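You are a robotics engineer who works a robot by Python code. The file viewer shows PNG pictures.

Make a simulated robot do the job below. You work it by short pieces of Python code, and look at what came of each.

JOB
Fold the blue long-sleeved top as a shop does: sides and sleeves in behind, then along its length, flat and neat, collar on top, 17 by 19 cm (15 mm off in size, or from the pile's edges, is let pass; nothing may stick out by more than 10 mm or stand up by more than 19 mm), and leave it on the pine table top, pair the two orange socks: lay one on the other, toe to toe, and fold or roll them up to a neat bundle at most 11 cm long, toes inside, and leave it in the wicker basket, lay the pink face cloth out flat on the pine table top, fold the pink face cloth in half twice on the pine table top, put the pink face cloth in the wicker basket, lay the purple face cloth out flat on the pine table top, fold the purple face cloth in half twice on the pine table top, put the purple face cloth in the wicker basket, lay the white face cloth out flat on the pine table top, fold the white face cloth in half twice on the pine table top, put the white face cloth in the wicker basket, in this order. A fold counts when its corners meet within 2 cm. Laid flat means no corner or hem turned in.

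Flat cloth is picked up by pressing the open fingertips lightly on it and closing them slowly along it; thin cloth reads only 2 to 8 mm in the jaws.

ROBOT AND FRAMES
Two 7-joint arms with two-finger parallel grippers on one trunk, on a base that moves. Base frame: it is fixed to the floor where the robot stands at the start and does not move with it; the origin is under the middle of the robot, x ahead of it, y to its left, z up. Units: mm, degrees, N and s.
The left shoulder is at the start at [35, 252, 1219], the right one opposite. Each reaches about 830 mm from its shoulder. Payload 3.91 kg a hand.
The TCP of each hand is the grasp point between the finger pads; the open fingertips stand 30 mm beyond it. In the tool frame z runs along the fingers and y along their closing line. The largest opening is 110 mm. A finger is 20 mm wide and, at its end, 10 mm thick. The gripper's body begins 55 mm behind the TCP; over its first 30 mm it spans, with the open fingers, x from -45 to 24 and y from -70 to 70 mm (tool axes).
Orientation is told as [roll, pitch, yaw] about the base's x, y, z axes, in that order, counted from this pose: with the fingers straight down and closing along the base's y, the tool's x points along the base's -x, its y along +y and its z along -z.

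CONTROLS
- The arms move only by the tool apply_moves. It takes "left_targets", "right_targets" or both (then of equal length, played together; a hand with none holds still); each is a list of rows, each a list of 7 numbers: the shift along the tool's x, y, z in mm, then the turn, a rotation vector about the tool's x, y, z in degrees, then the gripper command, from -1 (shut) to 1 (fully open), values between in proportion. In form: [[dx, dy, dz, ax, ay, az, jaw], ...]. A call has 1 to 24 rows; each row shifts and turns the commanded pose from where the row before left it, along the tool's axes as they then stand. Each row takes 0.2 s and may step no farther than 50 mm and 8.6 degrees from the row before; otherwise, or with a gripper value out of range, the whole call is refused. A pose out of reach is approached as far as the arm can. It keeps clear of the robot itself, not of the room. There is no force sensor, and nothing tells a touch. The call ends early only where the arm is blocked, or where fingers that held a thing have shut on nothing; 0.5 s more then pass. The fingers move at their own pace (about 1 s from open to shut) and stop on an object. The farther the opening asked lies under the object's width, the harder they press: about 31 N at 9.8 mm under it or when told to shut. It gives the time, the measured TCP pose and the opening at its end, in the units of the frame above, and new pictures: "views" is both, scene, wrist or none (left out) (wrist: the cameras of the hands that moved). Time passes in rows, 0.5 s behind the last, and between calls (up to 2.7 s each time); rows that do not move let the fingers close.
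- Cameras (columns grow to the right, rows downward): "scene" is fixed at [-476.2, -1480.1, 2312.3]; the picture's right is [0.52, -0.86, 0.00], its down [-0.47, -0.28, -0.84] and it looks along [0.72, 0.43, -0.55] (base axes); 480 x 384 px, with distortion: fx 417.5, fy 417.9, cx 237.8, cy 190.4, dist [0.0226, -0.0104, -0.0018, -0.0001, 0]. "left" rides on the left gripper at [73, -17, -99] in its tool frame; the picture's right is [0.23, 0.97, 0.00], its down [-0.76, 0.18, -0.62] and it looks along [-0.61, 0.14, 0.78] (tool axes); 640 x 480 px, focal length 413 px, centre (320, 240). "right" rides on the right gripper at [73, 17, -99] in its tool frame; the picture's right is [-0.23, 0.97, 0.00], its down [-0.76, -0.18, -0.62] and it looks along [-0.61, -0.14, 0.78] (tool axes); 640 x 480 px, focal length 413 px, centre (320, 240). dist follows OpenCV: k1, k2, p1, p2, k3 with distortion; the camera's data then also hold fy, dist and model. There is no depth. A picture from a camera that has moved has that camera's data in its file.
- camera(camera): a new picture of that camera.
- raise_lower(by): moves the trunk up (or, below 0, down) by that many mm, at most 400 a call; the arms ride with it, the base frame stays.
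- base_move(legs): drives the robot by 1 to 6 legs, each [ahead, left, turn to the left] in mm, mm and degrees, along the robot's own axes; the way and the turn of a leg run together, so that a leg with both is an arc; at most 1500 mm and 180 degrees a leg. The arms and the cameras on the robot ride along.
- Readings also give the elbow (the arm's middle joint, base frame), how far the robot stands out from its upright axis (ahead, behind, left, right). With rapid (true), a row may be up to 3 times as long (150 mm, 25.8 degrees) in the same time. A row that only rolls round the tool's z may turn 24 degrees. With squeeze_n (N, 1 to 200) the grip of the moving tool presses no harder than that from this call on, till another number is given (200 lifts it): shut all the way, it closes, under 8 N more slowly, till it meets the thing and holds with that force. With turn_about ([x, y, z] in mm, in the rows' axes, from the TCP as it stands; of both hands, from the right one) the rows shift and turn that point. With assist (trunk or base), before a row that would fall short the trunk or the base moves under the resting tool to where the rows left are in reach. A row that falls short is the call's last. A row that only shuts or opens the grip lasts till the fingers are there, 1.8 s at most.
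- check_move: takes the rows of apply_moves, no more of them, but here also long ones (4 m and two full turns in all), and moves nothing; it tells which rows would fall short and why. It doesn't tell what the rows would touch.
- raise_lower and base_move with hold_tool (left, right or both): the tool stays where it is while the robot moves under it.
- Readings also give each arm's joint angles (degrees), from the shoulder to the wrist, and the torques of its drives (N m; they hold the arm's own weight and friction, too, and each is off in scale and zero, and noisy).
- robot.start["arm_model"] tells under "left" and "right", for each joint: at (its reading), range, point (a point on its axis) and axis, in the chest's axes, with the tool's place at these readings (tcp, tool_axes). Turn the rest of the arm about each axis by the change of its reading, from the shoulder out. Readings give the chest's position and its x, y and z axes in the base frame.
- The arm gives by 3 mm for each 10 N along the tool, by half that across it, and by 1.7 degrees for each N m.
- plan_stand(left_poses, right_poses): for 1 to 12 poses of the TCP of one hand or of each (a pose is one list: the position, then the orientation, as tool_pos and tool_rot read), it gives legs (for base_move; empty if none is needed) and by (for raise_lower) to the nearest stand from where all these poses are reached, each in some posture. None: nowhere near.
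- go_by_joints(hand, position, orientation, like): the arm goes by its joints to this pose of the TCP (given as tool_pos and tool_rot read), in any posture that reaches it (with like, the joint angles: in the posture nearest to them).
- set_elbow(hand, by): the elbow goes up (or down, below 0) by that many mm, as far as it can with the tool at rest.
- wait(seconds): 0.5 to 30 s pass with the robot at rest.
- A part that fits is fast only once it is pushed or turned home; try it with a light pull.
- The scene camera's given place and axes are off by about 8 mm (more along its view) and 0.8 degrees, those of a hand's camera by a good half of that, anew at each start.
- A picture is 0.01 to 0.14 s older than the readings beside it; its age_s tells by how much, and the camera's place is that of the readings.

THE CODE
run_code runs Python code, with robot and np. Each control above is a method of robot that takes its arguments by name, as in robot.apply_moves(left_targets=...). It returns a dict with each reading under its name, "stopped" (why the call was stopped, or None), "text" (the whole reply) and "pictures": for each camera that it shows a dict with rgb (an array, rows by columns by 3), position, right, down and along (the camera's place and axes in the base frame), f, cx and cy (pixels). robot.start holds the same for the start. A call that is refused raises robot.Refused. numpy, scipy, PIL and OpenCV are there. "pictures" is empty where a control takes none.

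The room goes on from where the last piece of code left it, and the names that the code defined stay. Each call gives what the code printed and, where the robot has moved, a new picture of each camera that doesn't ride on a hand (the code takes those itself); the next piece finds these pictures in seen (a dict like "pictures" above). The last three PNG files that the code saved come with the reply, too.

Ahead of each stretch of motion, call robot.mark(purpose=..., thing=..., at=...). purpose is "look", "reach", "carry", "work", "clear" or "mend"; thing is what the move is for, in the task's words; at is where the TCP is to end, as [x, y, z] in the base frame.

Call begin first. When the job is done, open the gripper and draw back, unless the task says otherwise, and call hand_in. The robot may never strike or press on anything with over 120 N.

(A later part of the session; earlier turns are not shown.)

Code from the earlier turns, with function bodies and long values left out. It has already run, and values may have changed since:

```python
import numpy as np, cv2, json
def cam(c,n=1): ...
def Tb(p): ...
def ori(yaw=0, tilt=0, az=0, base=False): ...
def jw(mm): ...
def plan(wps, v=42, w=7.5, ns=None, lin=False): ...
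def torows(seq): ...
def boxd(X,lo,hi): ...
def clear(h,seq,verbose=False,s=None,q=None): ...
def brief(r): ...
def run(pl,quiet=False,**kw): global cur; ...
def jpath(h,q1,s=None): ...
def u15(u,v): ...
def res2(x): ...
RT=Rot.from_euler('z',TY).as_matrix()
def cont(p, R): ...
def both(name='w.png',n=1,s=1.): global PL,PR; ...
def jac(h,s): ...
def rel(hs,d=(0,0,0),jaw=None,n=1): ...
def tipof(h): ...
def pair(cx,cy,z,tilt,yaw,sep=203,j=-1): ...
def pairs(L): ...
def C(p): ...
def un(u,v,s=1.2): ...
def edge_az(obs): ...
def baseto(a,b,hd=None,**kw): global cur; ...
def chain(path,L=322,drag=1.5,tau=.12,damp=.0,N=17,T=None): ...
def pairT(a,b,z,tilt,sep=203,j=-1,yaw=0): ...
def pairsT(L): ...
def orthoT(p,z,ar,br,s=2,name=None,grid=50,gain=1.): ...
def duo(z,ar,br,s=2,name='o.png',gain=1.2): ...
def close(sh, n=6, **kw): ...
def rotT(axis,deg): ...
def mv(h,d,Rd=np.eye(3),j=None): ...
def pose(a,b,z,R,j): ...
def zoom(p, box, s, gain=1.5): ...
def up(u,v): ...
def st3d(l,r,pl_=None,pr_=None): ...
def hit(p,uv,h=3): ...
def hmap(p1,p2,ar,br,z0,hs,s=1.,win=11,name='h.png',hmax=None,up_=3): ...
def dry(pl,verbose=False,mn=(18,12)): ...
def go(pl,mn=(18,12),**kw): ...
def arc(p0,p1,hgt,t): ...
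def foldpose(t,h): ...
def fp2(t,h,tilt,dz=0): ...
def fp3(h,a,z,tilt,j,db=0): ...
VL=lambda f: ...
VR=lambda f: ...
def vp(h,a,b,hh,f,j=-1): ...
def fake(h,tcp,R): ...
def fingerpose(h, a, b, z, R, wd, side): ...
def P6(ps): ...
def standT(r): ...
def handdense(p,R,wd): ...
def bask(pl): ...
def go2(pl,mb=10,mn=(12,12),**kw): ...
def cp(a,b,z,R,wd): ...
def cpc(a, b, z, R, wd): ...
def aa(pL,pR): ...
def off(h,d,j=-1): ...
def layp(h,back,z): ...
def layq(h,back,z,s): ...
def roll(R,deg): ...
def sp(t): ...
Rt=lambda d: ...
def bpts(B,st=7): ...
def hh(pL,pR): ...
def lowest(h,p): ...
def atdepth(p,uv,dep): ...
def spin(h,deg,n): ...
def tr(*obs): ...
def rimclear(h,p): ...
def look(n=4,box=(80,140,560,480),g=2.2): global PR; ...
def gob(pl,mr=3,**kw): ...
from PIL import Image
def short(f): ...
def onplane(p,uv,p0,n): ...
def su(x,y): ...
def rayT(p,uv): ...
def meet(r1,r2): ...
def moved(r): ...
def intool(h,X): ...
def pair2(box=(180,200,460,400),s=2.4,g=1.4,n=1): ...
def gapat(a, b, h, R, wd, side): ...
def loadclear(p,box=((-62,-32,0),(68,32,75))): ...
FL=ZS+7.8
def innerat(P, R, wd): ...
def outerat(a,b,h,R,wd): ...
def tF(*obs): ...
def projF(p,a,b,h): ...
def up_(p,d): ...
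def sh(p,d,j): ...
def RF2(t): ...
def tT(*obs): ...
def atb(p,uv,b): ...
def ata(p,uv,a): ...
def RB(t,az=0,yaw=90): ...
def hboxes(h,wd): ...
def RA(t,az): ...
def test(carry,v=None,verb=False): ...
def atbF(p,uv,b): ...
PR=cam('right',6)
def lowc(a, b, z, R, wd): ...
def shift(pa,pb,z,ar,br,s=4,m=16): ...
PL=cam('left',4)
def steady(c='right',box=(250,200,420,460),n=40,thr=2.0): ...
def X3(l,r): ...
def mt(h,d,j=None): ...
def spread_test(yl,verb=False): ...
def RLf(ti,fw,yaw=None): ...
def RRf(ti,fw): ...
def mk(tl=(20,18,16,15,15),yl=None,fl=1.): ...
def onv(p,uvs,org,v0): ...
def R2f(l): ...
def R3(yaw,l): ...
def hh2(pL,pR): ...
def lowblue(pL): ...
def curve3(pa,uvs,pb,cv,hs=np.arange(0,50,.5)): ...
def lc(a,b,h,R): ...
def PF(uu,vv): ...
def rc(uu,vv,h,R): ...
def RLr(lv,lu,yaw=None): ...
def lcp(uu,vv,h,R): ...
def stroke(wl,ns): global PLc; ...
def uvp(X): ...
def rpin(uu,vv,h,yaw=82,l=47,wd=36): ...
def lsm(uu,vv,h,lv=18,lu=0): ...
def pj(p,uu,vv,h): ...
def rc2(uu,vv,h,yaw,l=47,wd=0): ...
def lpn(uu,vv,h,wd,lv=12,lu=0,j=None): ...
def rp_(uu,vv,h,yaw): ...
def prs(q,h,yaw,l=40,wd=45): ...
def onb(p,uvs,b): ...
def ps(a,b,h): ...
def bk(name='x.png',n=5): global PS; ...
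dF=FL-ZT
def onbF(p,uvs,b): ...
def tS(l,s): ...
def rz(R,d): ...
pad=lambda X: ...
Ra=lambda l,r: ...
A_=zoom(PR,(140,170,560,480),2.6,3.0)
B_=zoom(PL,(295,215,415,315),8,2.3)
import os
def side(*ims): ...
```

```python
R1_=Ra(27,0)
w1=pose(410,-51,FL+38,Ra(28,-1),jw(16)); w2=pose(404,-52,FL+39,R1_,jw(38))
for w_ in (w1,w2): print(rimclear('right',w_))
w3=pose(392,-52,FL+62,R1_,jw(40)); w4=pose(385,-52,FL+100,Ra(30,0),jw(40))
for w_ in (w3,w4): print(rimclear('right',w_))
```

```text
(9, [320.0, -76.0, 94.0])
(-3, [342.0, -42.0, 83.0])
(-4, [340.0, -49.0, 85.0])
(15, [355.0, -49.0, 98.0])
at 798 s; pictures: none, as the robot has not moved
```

```python
for a_,h_,l_,w_ in [(408,39,26,34),(406,39,24,34),(404,39,22,34),(404,39,20,36),(402,39,18,36),(398,55,20,36),(396,55,18,36),(392,80,20,36),(390,100,26,36)]:
    q_=pose(a_,-52,FL+h_,Ra(l_,0),jw(w_)); print(a_,h_,l_,w_,rimclear('right',q_), (Tb(q_[0]-230*q_[1][:,2])).round())
```

```text
408 39 26 34 (3, [345.0, -42.0, 91.0]) [ 294.  -52. 1433.]
406 39 24 34 (3, [347.0, -42.0, 87.0]) [ 300.  -52. 1437.]
404 39 22 34 (3, [347.0, -49.0, 89.0]) [ 307.  -52. 1440.]
404 39 20 36 (5, [347.0, -42.0, 91.0]) [ 315.  -52. 1444.]
402 39 18 36 (5, [349.0, -42.0, 87.0]) [ 322.  -52. 1447.]
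398 55 20 36 (4, [348.0, -42.0, 90.0]) [ 309.  -52. 1460.]
396 55 18 36 (4, [348.0, -42.0, 86.0]) [ 316.  -52. 1463.]
392 80 20 36 (11, [348.0, -49.0, 98.0]) [ 303.  -52. 1485.]
390 100 26 36 (21, [364.0, -49.0, 95.0]) [ 276.  -52. 1494.]
at 798 s; pictures: none, as the robot has not moved
```

```python
robot.mark(purpose='clear',thing='purple face cloth',at=list(pose(398,-58,FL+100,Ra(35,0),0)[0]))
pl=plan({'right':[pose(411,-51,FL+38,Ra(27,-1),jw(18)),pose(406,-52,FL+39,Ra(22,0),jw(35)),pose(405,-52,FL+42,Ra(21.5,0),jw(35)),pose(400,-53,FL+60,Ra(22,0),jw(35)),pose(397,-55,FL+82,Ra(28,0),jw(35)),pose(398,-58,FL+100,Ra(35,0),jw(35))]},ns=[2,2,1,2,1.5,1.5])
gob(pl); bk()
```

```text
rim 5
right min clear shelf/upper/table/wall [ 36.  63. 414. 164.] ikerr 0.2 q_end [105.  62. -66.  73.  78. -85. -82.] elb [ 446. -856. 1291.]
rows 10 room 63 arm-arm 279.0 274.0 at 6 | every row is in reach | OK
t 799.9 stopped None
  left tip(T) [ 235.7  305.7 1382. ] dev [0.6 0.7 0. ] 0.3 w 64.2 elb(T) [ 125.  651. 1395.] q [120, -6, -59, 66, 92, -95, 14] tq [18.6, 2.9, 6.1, 0.3, -0.2, 0.4, 0.1]
  right tip(T) [ 396.8  -58.7 1261.4] dev [-1.3 -0.8  1. ] 0.1 w 35.1 elb(T) [   3.  -74. 1288.] q [104, 62, -64, 73, 78, -86, -82] tq [16.2, -0.6, 7.7, 1.4, -0.1, 0.6, -0.1]
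at 800 s; pictures: scene, w.png, x.png
```

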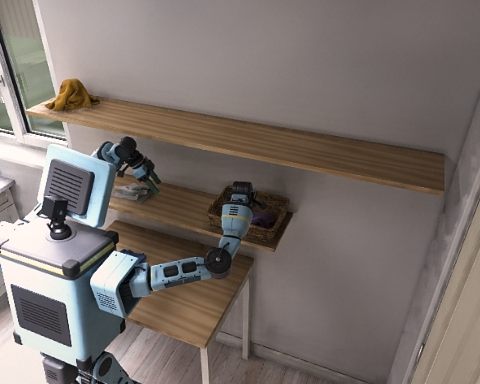

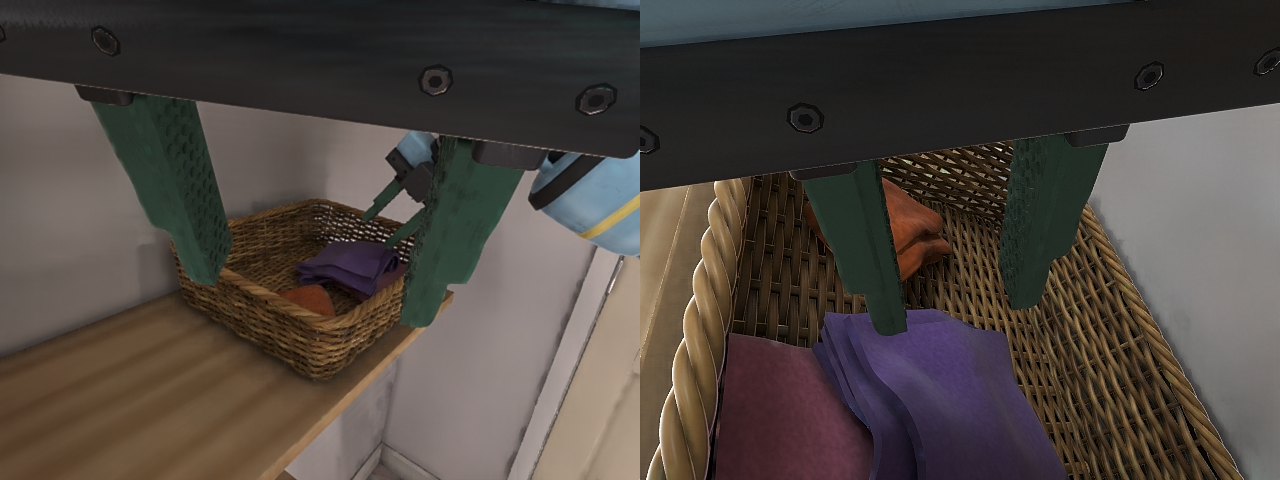

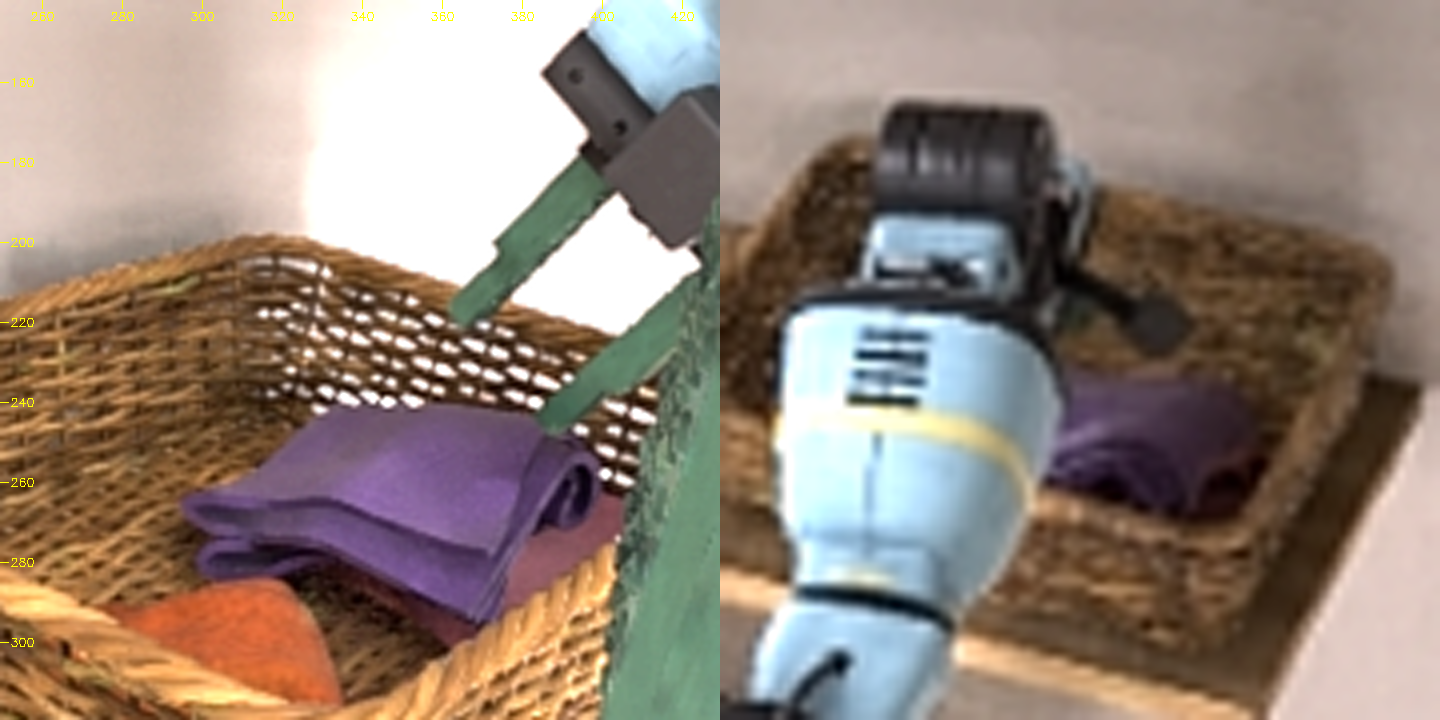

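```python
A_=zoom(PR,(60,270,450,480),2.6,3.0); B_=zoom(PL,(290,225,410,310),8,2.6)
Image.fromarray(side(A_,B_)).save('x.png')
Image.fromarray(zoom(PR,(150,295,270,400),8,3.5)).save('y.png')
```

```text
at 800 s; pictures: x.png, y.png
```

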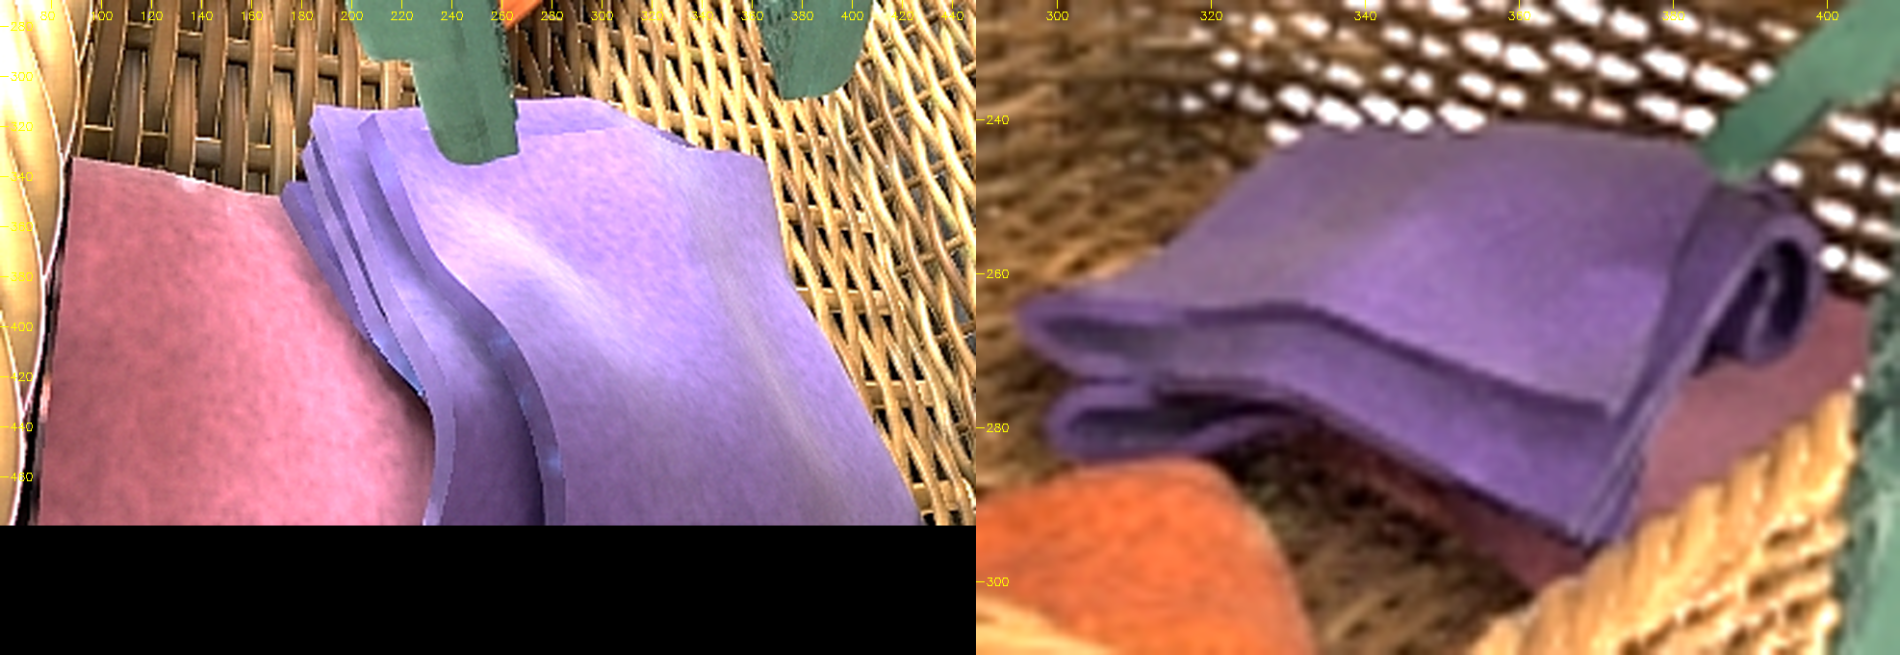

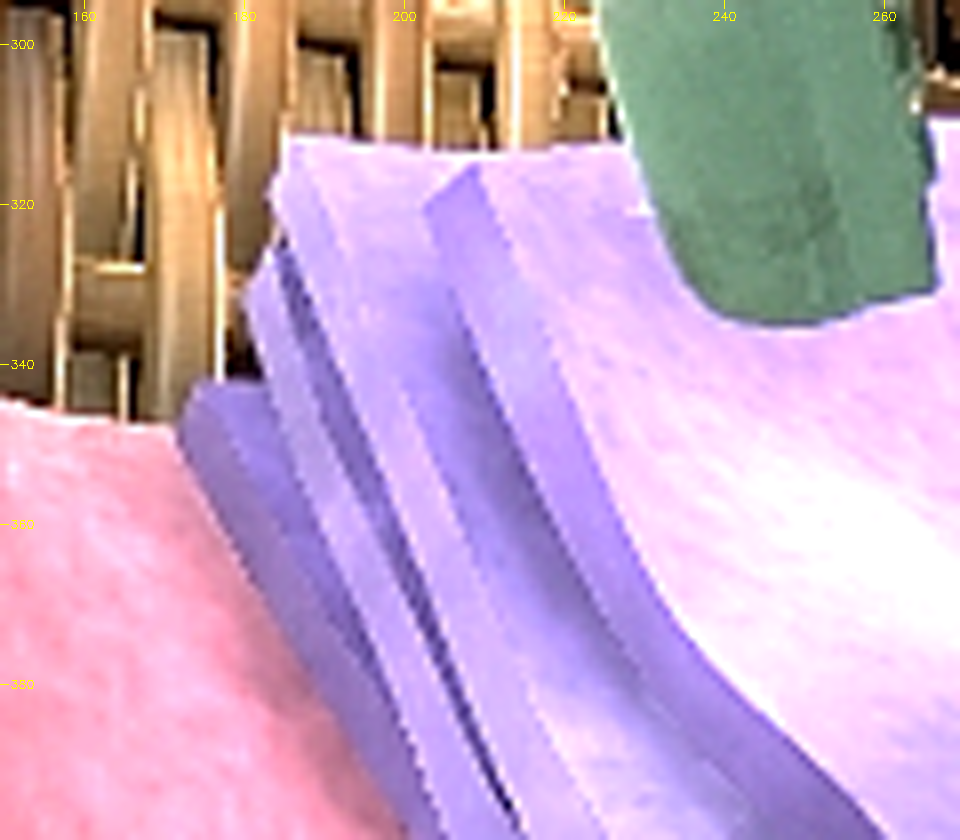

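```python
c1=tF((PR,(207,317)),(PL,(371.5,277.5)));c2=tF((PR,(185,315)),(PL,(367.5,293.5)));c3=tF((PR,(182,329)),(PL,(369,295)));c4=tF((PR,(173,345)),(PL,(373.5,293.5)))
for c_ in (c1,c2,c3,c4): print(c_)
print([round(np.linalg.norm(a_[0]-b_[0]),1) for a_,b_ in [(c1,c2),(c1,c3),(c1,c4),(c2,c4)]])
print(tF((PR,(366,333)),(PL,(297,264))))
for nm,uv in dict(archtop=(388,246),inner=(394,252),Sright=(399,260),Sbot=(391,272)).items():
    print(nm,onbF(PL,[uv],-90),onbF(PL,[uv],-105),onbF(PL,[uv],-120))
print(hit(PR,[(90,333),(172,348),(76,470)],dF+18))
PS=cam('scene',8)
B_=cv2.resize(np.clip(PS['rgb'][200:235,245:290]*3.0,0,255).astype(np.uint8),None,fx=20,fy=20,interpolation=cv2.INTER_CUBIC)
Image.fromarray(B_).save('x.png')
```

```text
(array([378.1, -41.1,  50.1]), [3.0, 3.0])
(array([375.2, -29.9,  31.5]), [3.7, 3.7])
(array([375.2, -35. ,  27.3]), [3.8, 3.8])
(array([371.9, -43. ,  27.2]), [2.9, 2.9])
[np.float64(21.9), np.float64(23.8), np.float64(23.8), np.float64(14.2)]
(array([492.4, -27.2,  31.8]), [2.2, 2.2])
archtop [[382.0, -90.0, 79]] [[388.0, -105.0, 73]] [[395.0, -120.0, 67]]
inner [[371.0, -90.0, 74]] [[378.0, -105.0, 67]] [[384.0, -120.0, 61]]
Sright [[362.0, -90.0, 65]] [[368.0, -105.0, 58]] [[374.0, -120.0, 51]]
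Sbot [[370.0, -90.0, 43]] [[376.0, -105.0, 35]] [[382.0, -120.0, 28]]
[[342.5 -34.3]
 [377.8 -38.5]
 [343.9 -87.8]]
at 800 s; pictures: x.png
```

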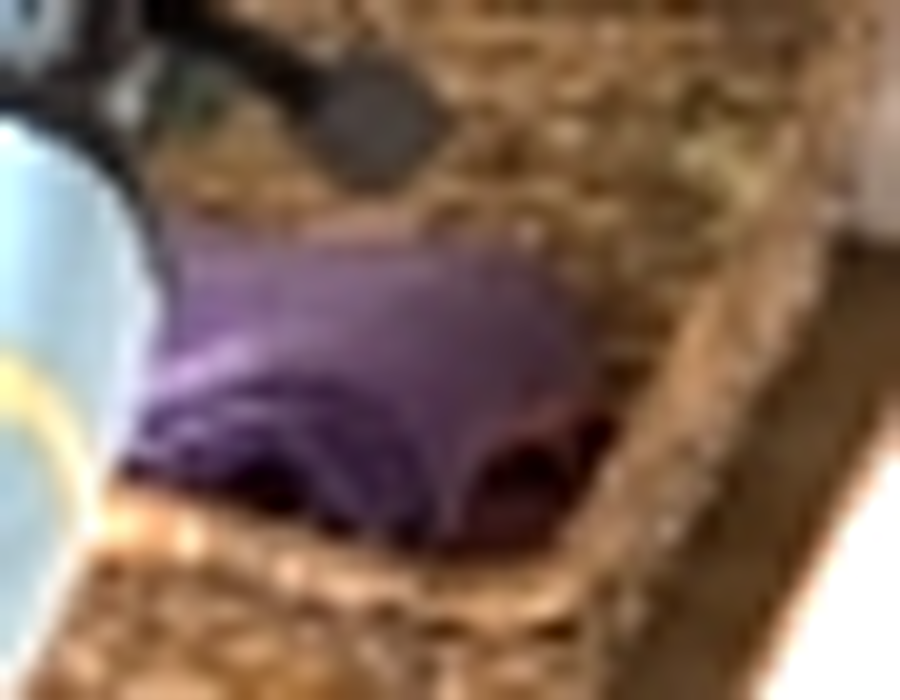

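```python
q_=pose(386,-100,FL+92,Ra(30,0),jw(4));print(rimclear('right',q_))
robot.mark(purpose='mend',thing='purple face cloth',at=list(q_[0]))
pl=plan({'right':[q_]},v=16)
gob(pl); bk()
A_=zoom(PR,(60,200,480,480),2.6,3.0); B_=zoom(PL,(290,225,410,310),6,2.6)
Image.fromarray(side(A_,B_)).save('y.png')
```

```text
(25, [354.0, -103.0, 110.0])
rim 21
right min clear shelf/upper/table/wall [ 92.  62. 422. 182.] ikerr 0.0 q_end [105.  61. -65.  64.  78. -90. -90.] elb [ 450. -852. 1294.]
rows 3 room 62 arm-arm 285.0 294.0 at 0 | every row is in reach | OK
t 800.9 stopped None
  left tip(T) [ 236.   305.8 1381.9] dev [ 1.   0.9 -0.1] 0.3 w 64.2 elb(T) [ 125.  651. 1395.] q [120, -6, -59, 66, 92, -95, 14] tq [18.5, 3.0, 6.3, 0.4, -0.2, 0.4, 0.1]
  right tip(T) [ 385.2 -100.5 1253.5] dev [-0.9 -0.7  1.2] 0.2 w 4.8 elb(T) [   4.  -71. 1298.] q [107, 62, -67, 64, 80, -89, -90] tq [16.7, -0.8, 6.8, 3.0, -0.0, 0.6, -0.0]
at 801 s; pictures: scene, w.png, x.png, y.png
```

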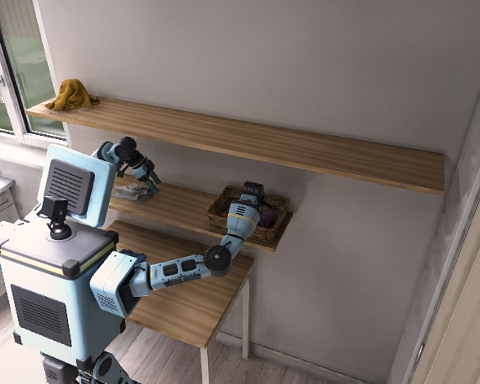

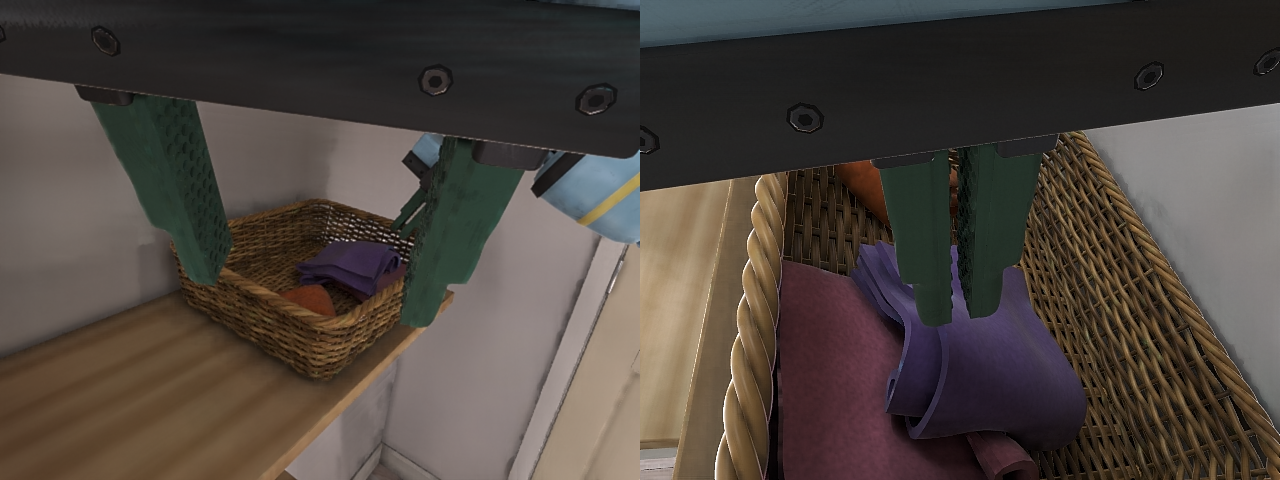

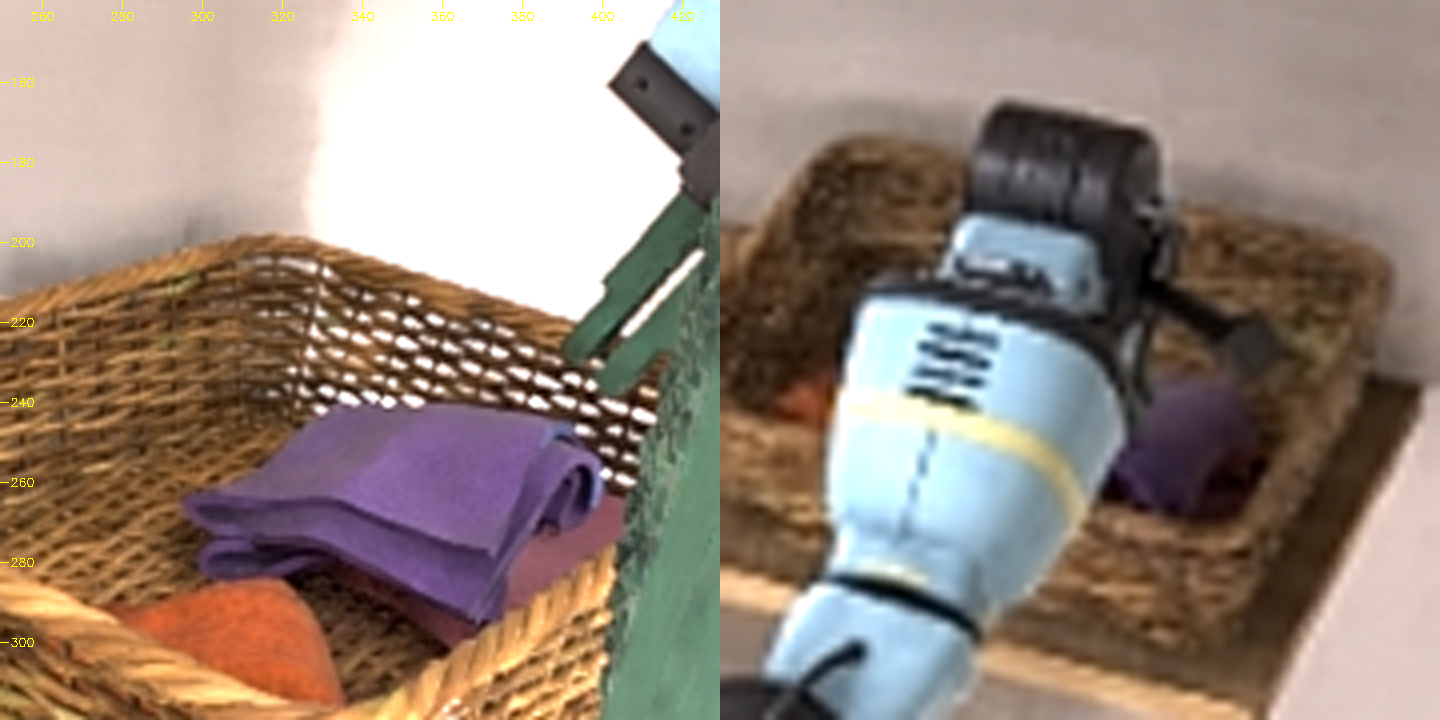

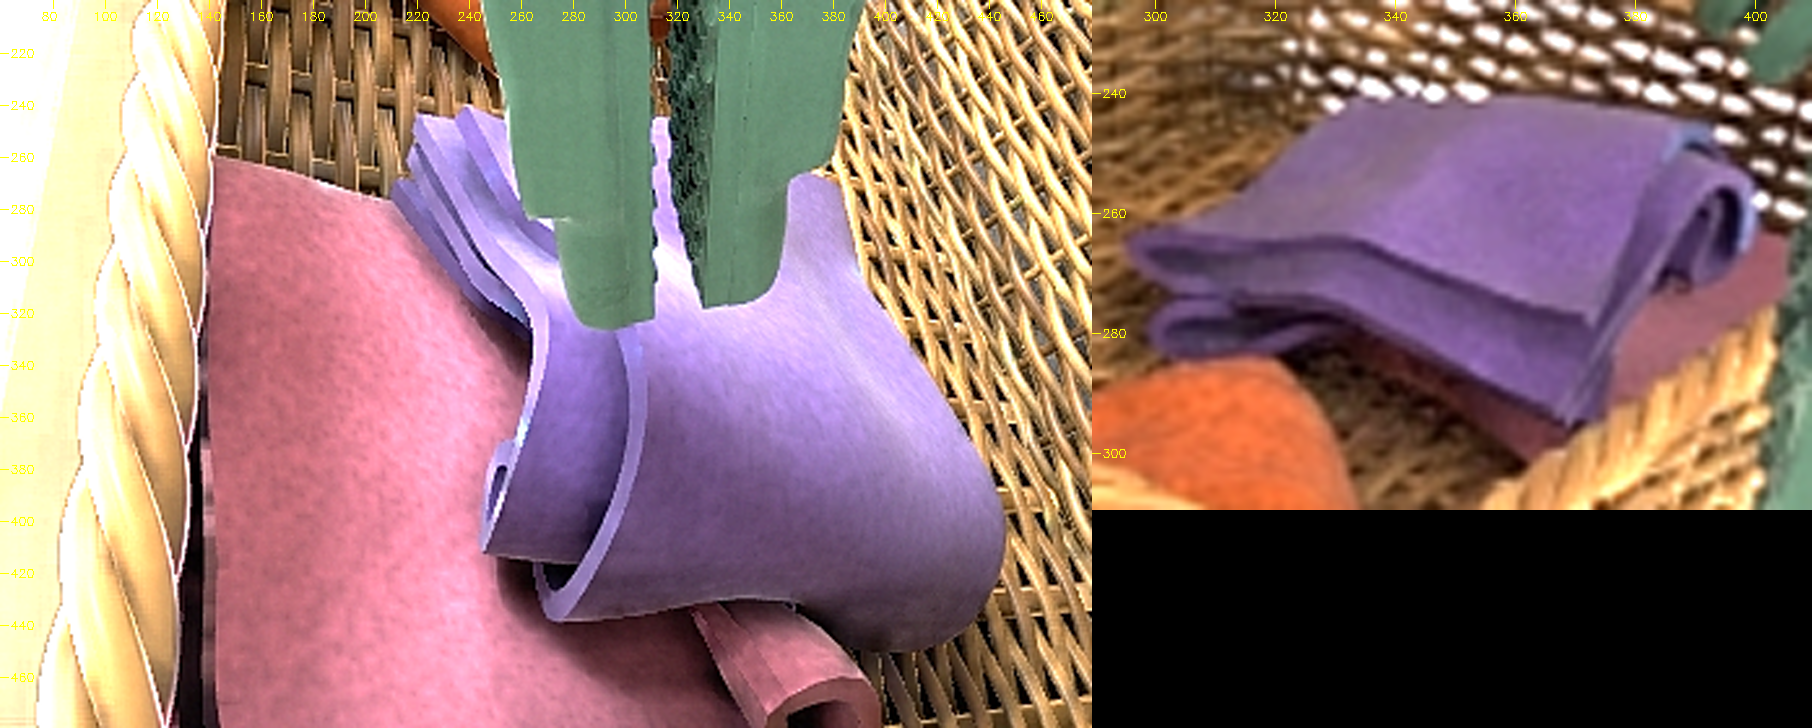

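```python
print('inner right bulge',tF((PR,(247,411)),(PL,(398.5,263))))
print('inner top',tF((PR,(266,352)),(PL,(393,252))))
print('outer top',tF((PR,(303,340)),(PL,(387,246))))
print('inner low',tF((PR,(250,372)),(PL,(391,271))))
print('top corner',tF((PR,(237,242)),(PL,(371.5,277.5))),tF((PR,(221,245)),(PL,(367.5,293.5))),tF((PR,(211,271)),(PL,(373.5,293.5))))
for uv in [(272,438),(350,430),(400,450),(445,410),(380,462),(327,434),(262,328),(235,305)]:
    print(uv,[hit(PR,[uv],dF+h_)[0].tolist() for h_ in (20,35,50)])
```

```text
inner right bulge (array([ 376.7, -123.3,   45.4]), [1.6, 1.6])
inner top (array([ 380.2, -107.8,   65.1]), [0.5, 0.5])
outer top (array([ 391.7, -106.4,   72.1]), [0.8, 0.8])
inner low (array([ 380.5, -105.2,   38.3]), [3.9, 3.9])
top corner (array([378.3, -41.9,  49.2]), [2.4, 2.4]) (array([375.9, -30.4,  31.2]), [3.8, 3.8]) (array([372.5, -44.3,  26.1]), [2.5, 2.5])
(272, 438) [[400.2, -126.3], [392.6, -130.4], [384.9, -134.5]]
(350, 430) [[443.4, -125.7], [432.1, -129.9], [420.8, -134.0]]
(400, 450) [[471.6, -137.4], [457.9, -140.6], [444.2, -143.7]]
(445, 410) [[515.9, -118.9], [498.5, -123.7], [481.0, -128.4]]
(380, 462) [[456.5, -141.6], [444.1, -144.4], [431.7, -147.2]]
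(327, 434) [[429.4, -126.6], [419.3, -130.7], [409.2, -134.8]]
(262, 328) [[403.2, -71.5], [395.3, -80.2], [387.4, -89.0]]
(235, 305) [[389.4, -58.7], [382.7, -68.6], [375.9, -78.4]]
at 801 s; pictures: none, as the robot has not moved
```

```python
for t_,az_ in [(28,-42),(26,-50),(24,-45),(30,-55),(22,-40)]:
    Rq=ori(90,t_,az_)
    print(t_,az_,(RT.T@Rq[:,2]).round(2),[rimclear('right',cpc(a_,b_,FL+h_,Rq,0))[0] for a_,b_,h_ in [(370,-76,62),(376,-84,42),(384,-89,26),(387,-115,26)]],Tb(cpc(370,-76,FL+62,Rq,0)[0]-230*Rq[:,2]).round())
print(hit(PR,[(190,160),(225,205),(245,225)],dF+15))
```

```text
28 -42 [ 0.35 -0.31 -0.88] [-1, -2, 0, 1] [ 279.    6. 1458.]
26 -50 [ 0.28 -0.34 -0.9 ] [1, 1, 2, 2] [ 297.   11. 1461.]
24 -45 [ 0.29 -0.29 -0.91] [1, 1, 3, 4] [ 295.   -1. 1465.]
30 -55 [ 0.29 -0.41 -0.87] [0, 1, -7, -8] [ 295.   30. 1454.]
22 -40 [ 0.29 -0.24 -0.93] [1, 1, 3, 6] [ 295.  -13. 1468.]
[[370.   58.1]
 [392.   21.2]
 [404.5   6.6]]
at 801 s; pictures: none, as the robot has not moved
```

```python
Rq=ori(90,24,-45)
ws=[cpc(374,-80,FL+72,Rq,0),cpc(377,-84,FL+48,Rq,0),cpc(384,-89,FL+28,Rq,0)]
print([rimclear('right',w_) for w_ in ws])
robot.mark(purpose='mend',thing='purple face cloth',at=list(ws[-1][0]))
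pl=plan({'right':ws},v=[14,10,8])
gob(pl,mr=1); bk()
def zz(boxr=(140,200,480,480),boxl=(290,225,415,310)):
    Image.fromarray(side(zoom(PR,boxr,2.8,3.0),zoom(PL,boxl,7,2.6))).save('y.png')
zz()
```

```text
[(12, [348.0, -64.0, 99.0]), (3, [347.0, -71.0, 88.0]), (4, [348.0, -63.0, 88.0])]
rim 3
right min clear shelf/upper/table/wall [ 35.  55. 421. 175.] ikerr 0.1 q_end [105.  57. -76.  68.  66. -96. -83.] elb [ 472. -832. 1291.]
rows 9 room 55 arm-arm 312.0 251.0 at 4 | every row is in reach | OK
t 803.2 stopped None
  left tip(T) [ 236.   306.  1382.1] dev [0.9 1.  0.1] 0.3 w 64.2 elb(T) [ 124.  650. 1395.] q [120, -6, -59, 66, 92, -95, 14] tq [18.3, 2.9, 6.2, 0.2, -0.1, 0.4, 0.1]
  right tip(T) [ 383.9  -89.3 1194.3] dev [-0.2 -0.3  0.9] 0.3 w 0.0 elb(T) [  31.  -54. 1289.] q [104, 57, -75, 68, 66, -96, -83] tq [18.7, -1.0, 7.3, 1.2, -0.5, 0.4, 0.0]
at 803 s; pictures: scene, w.png, x.png, y.png
```

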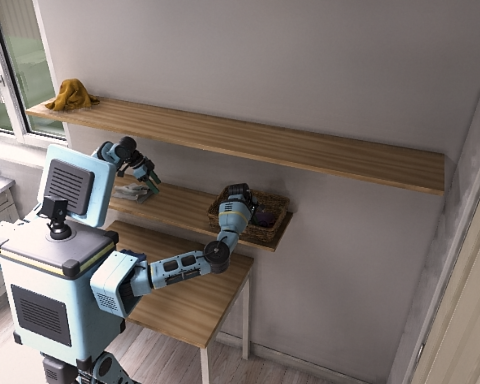

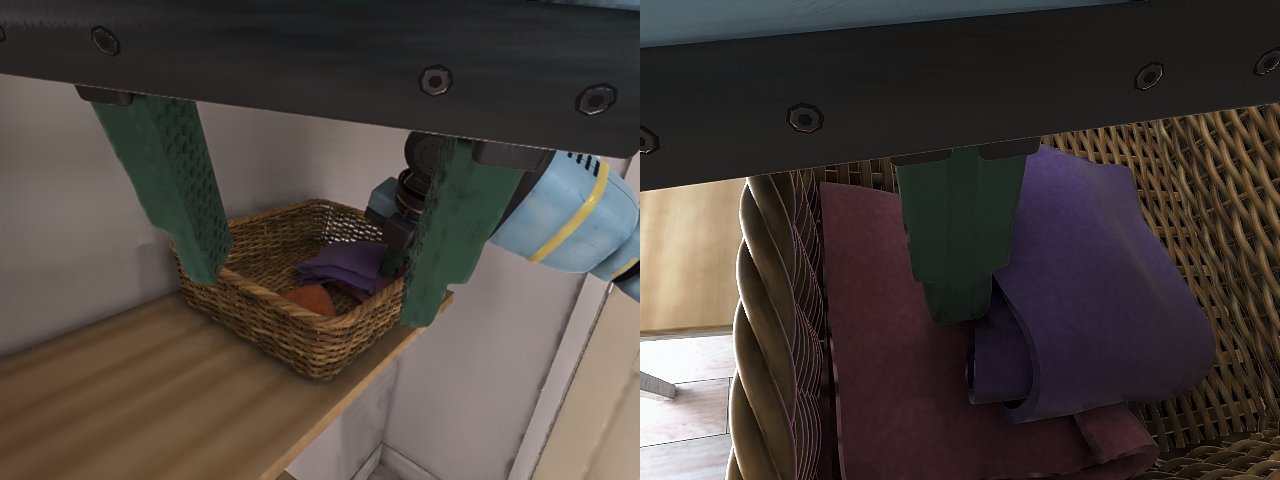

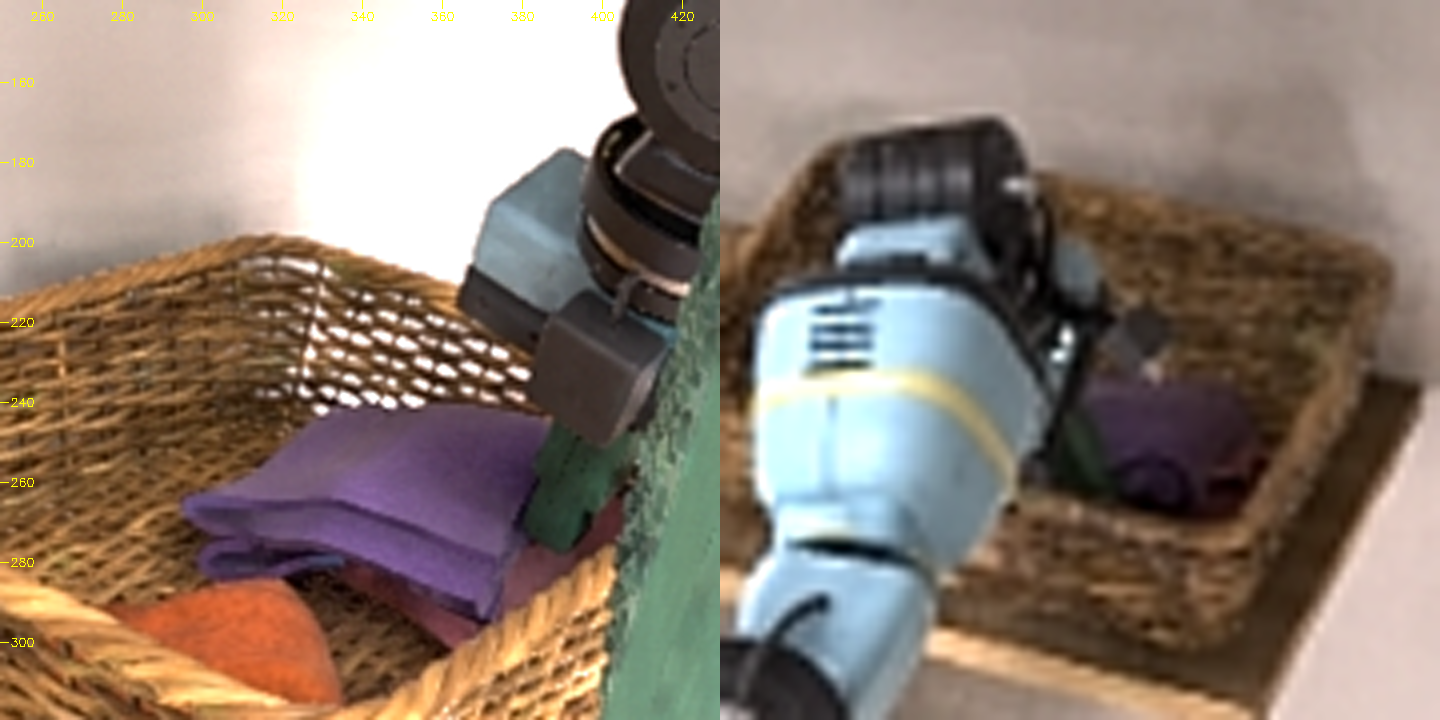

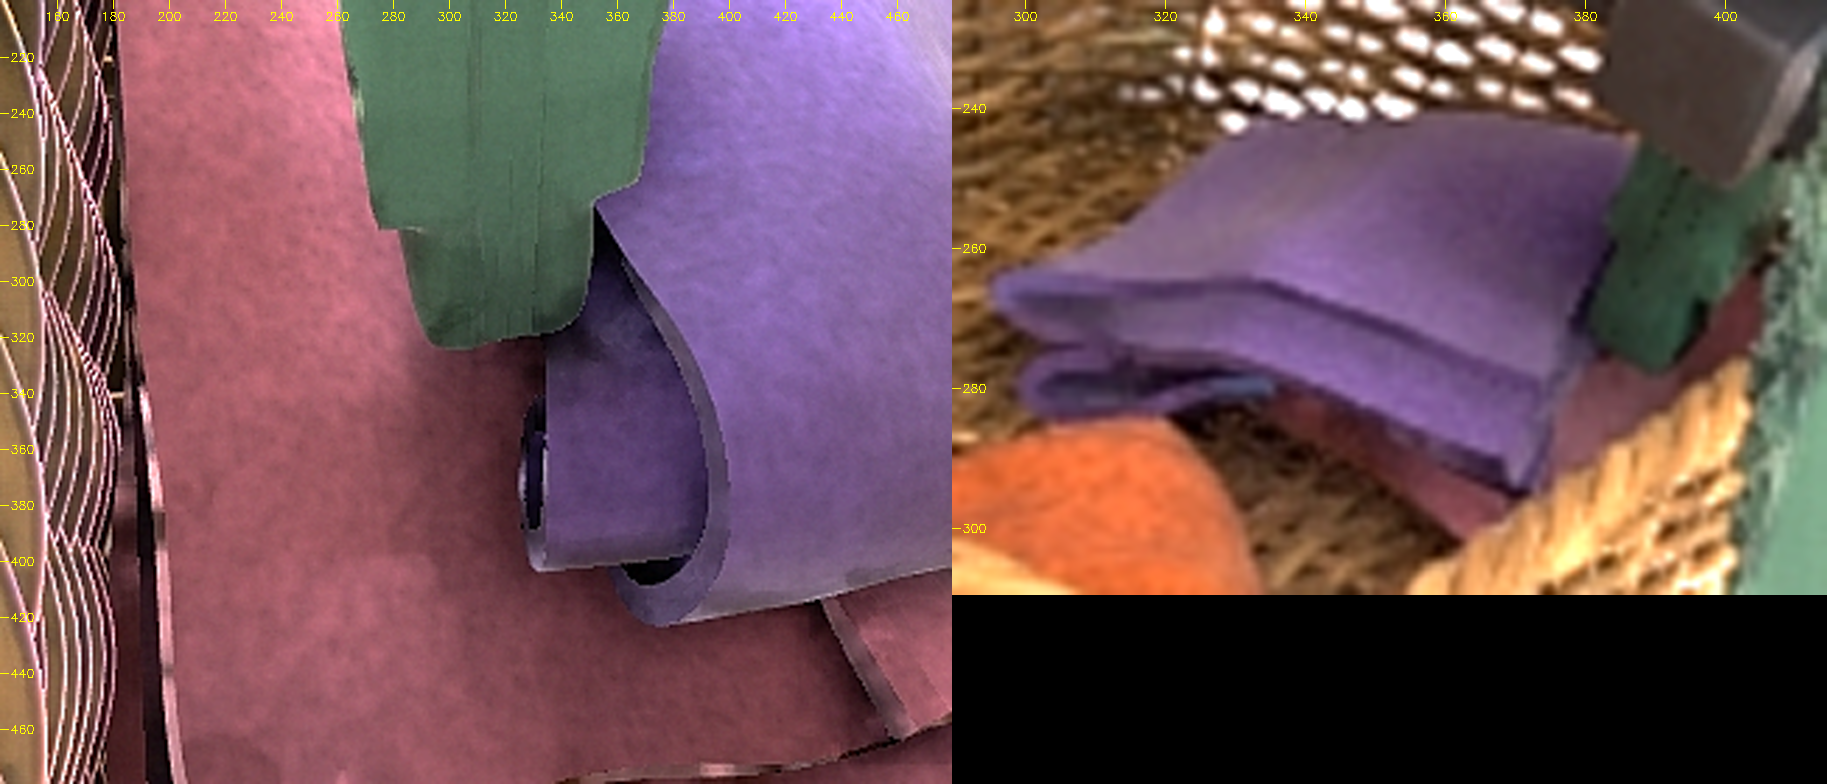

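```python
print(hit(PR,[(335,478),(460,463),(375,422),(332,403)],dF+20),hit(PR,[(375,422),(332,403),(397,350)],dF+42))
w_=cpc(385,-103,FL+28,Rq,0)
robot.mark(purpose='mend',thing='purple face cloth',at=list(w_[0]))
pl=plan({'right':[w_]},v=5)
gob(pl,mr=1); bk(); zz()
print(hit(PR,[(375,422),(332,403)],dF+42))
```

```text
[[ 387.8 -148.8]
 [ 438.9 -154.4]
 [ 406.7 -134.5]
 [ 391.1 -125.5]] [[ 395.4 -132.9]
 [ 382.1 -125.3]
 [ 409.1 -112.3]]
rim 4
right min clear shelf/upper/table/wall [ 35. 104. 421. 174.] ikerr 0.1 q_end [105.  57. -75.  66.  66. -95. -86.] elb [ 472. -832. 1290.]
rows 3 room 87 arm-arm 259.0 262.0 at 0 | every row is in reach | OK
t 804.1 stopped None
  left tip(T) [ 236.   305.9 1382. ] dev [0.9 0.9 0. ] 0.4 w 64.2 elb(T) [ 124.  650. 1395.] q [120, -6, -59, 66, 92, -95, 14] tq [18.6, 2.8, 6.2, 0.4, -0.2, 0.4, 0.1]
  right tip(T) [ 384.2 -103.8 1194.2] dev [-0.9 -0.8  0.8] 0.3 w 0.0 elb(T) [  30.  -55. 1289.] q [104, 57, -75, 66, 66, -95, -86] tq [18.8, -1.0, 7.0, 1.3, -0.4, 0.3, -0.0]
[[ 395.7 -147.3]
 [ 382.4 -139.6]]
at 804 s; pictures: scene, w.png, x.png, y.png
```

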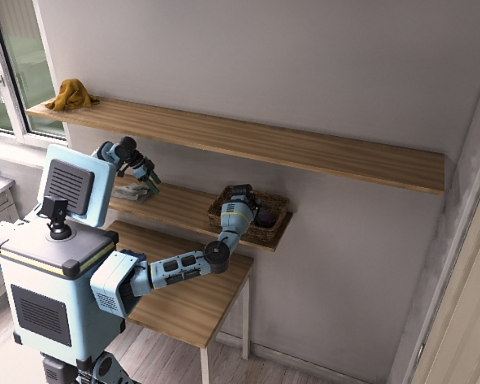

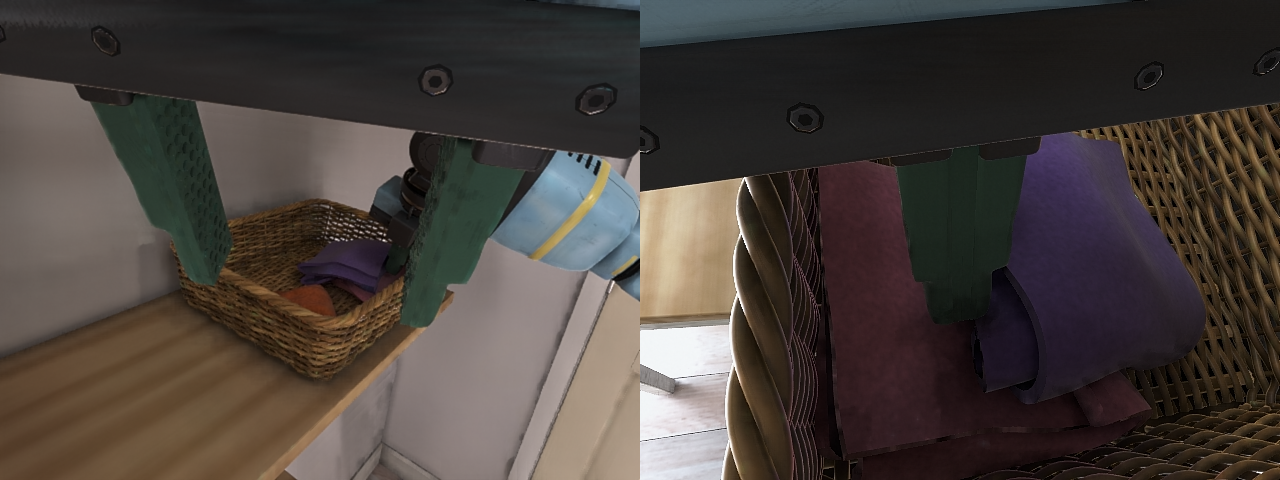

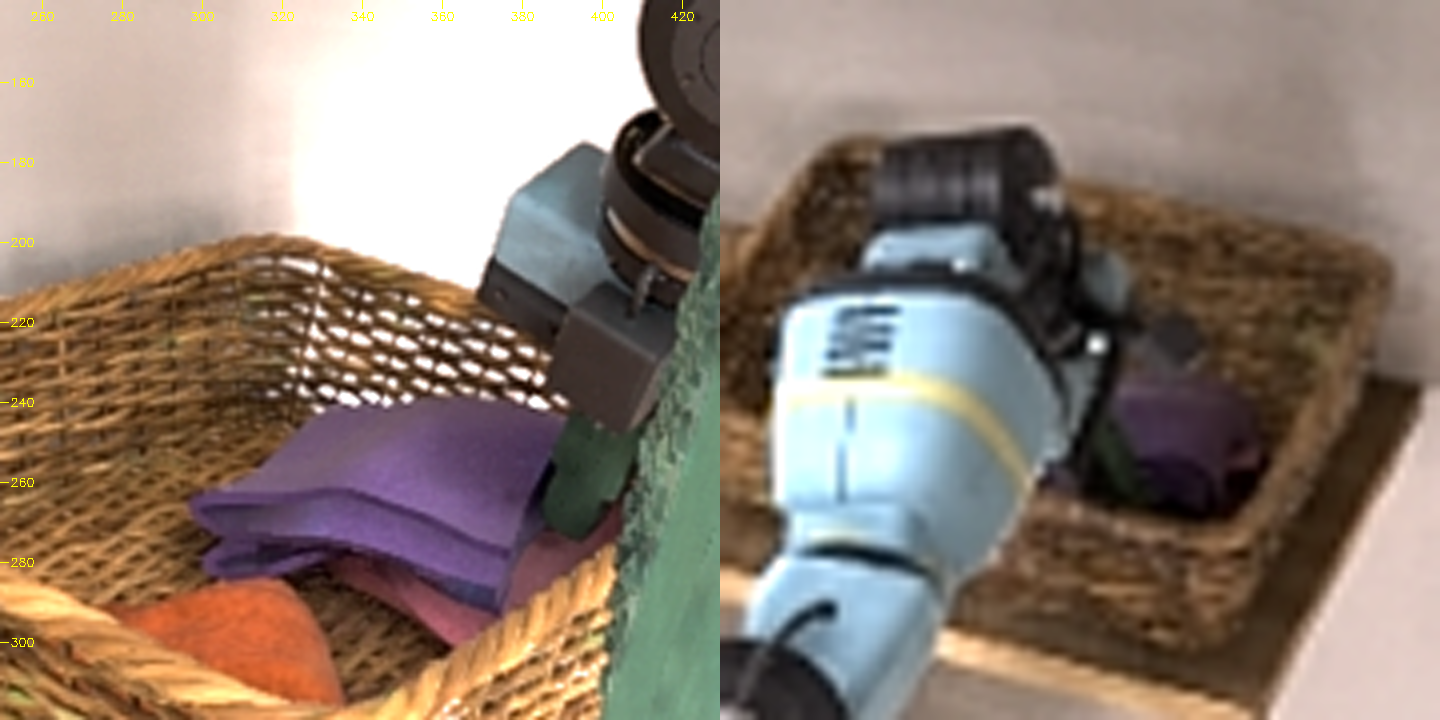

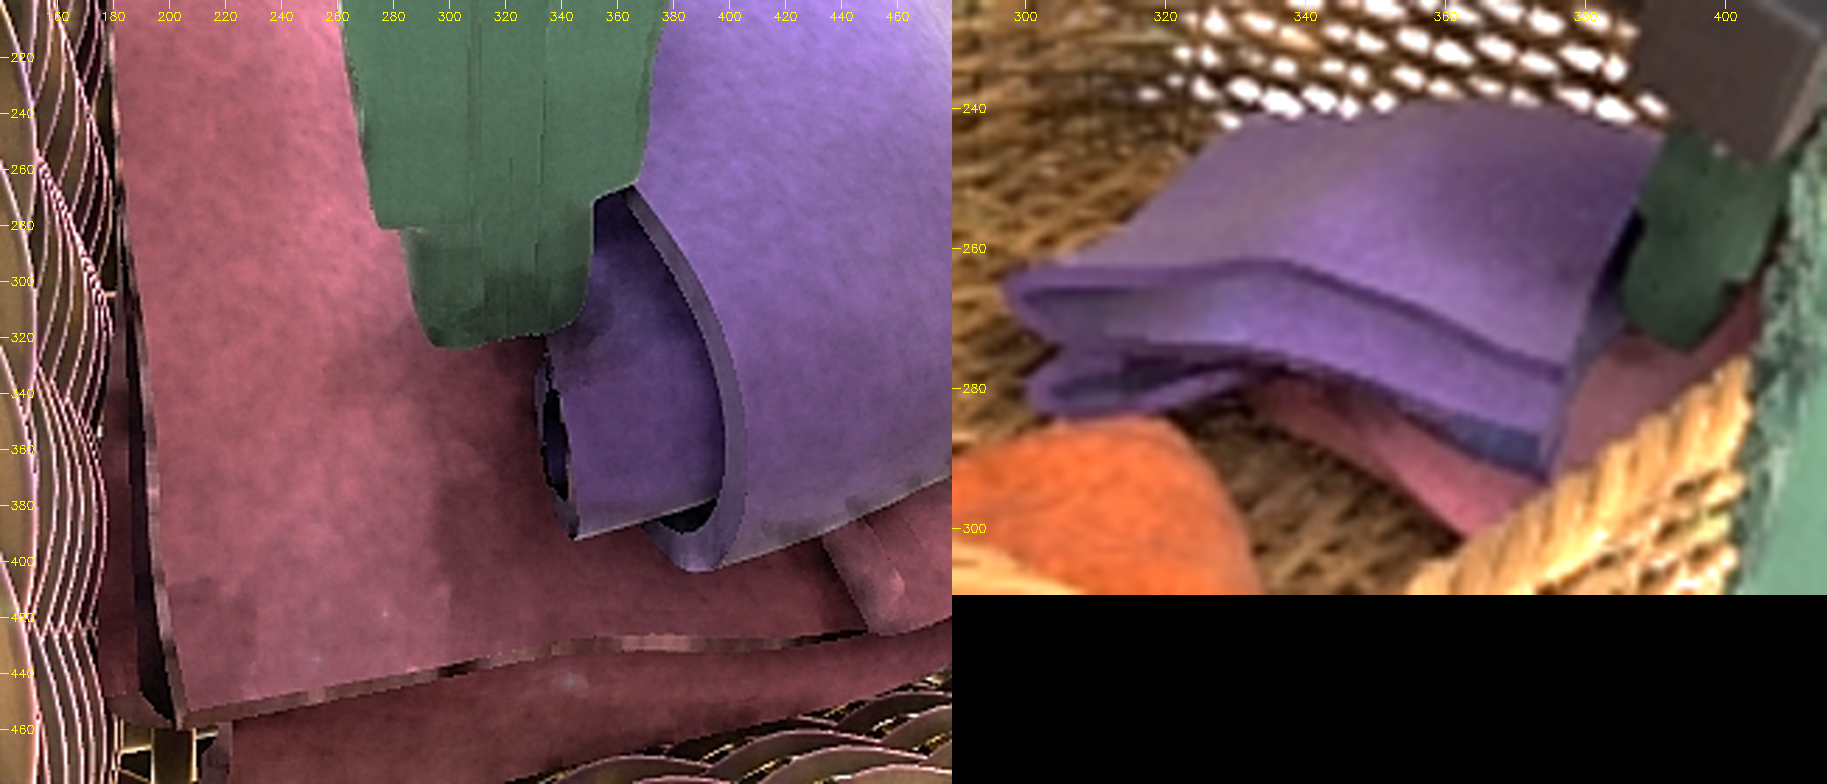

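```python
print(hit(PR,[(335,431),(458,425),(206,453),(178,457),(222,460),(222,479)],dF+20))
print(hit(PR,[(178,457),(222,460),(222,479),(330,477)],dF+12))
print(hit(PR,[(388,403),(345,391)],dF+42))
Image.fromarray(zoom(PR,(150,380,400,480),6,4.5)).save('x.png')
```

```text
[[ 390.8 -149. ]
 [ 442.8 -155.9]
 [ 346.8 -147.6]
 [ 338.5 -147.1]
 [ 351.5 -150.5]
 [ 351.1 -155.7]]
[[ 338.9 -147.6]
 [ 352.6 -151.1]
 [ 352.2 -156.6]
 [ 389.3 -163.7]]
[[ 401.6 -142.6]
 [ 387.4 -136.8]]
at 804 s; pictures: x.png
```

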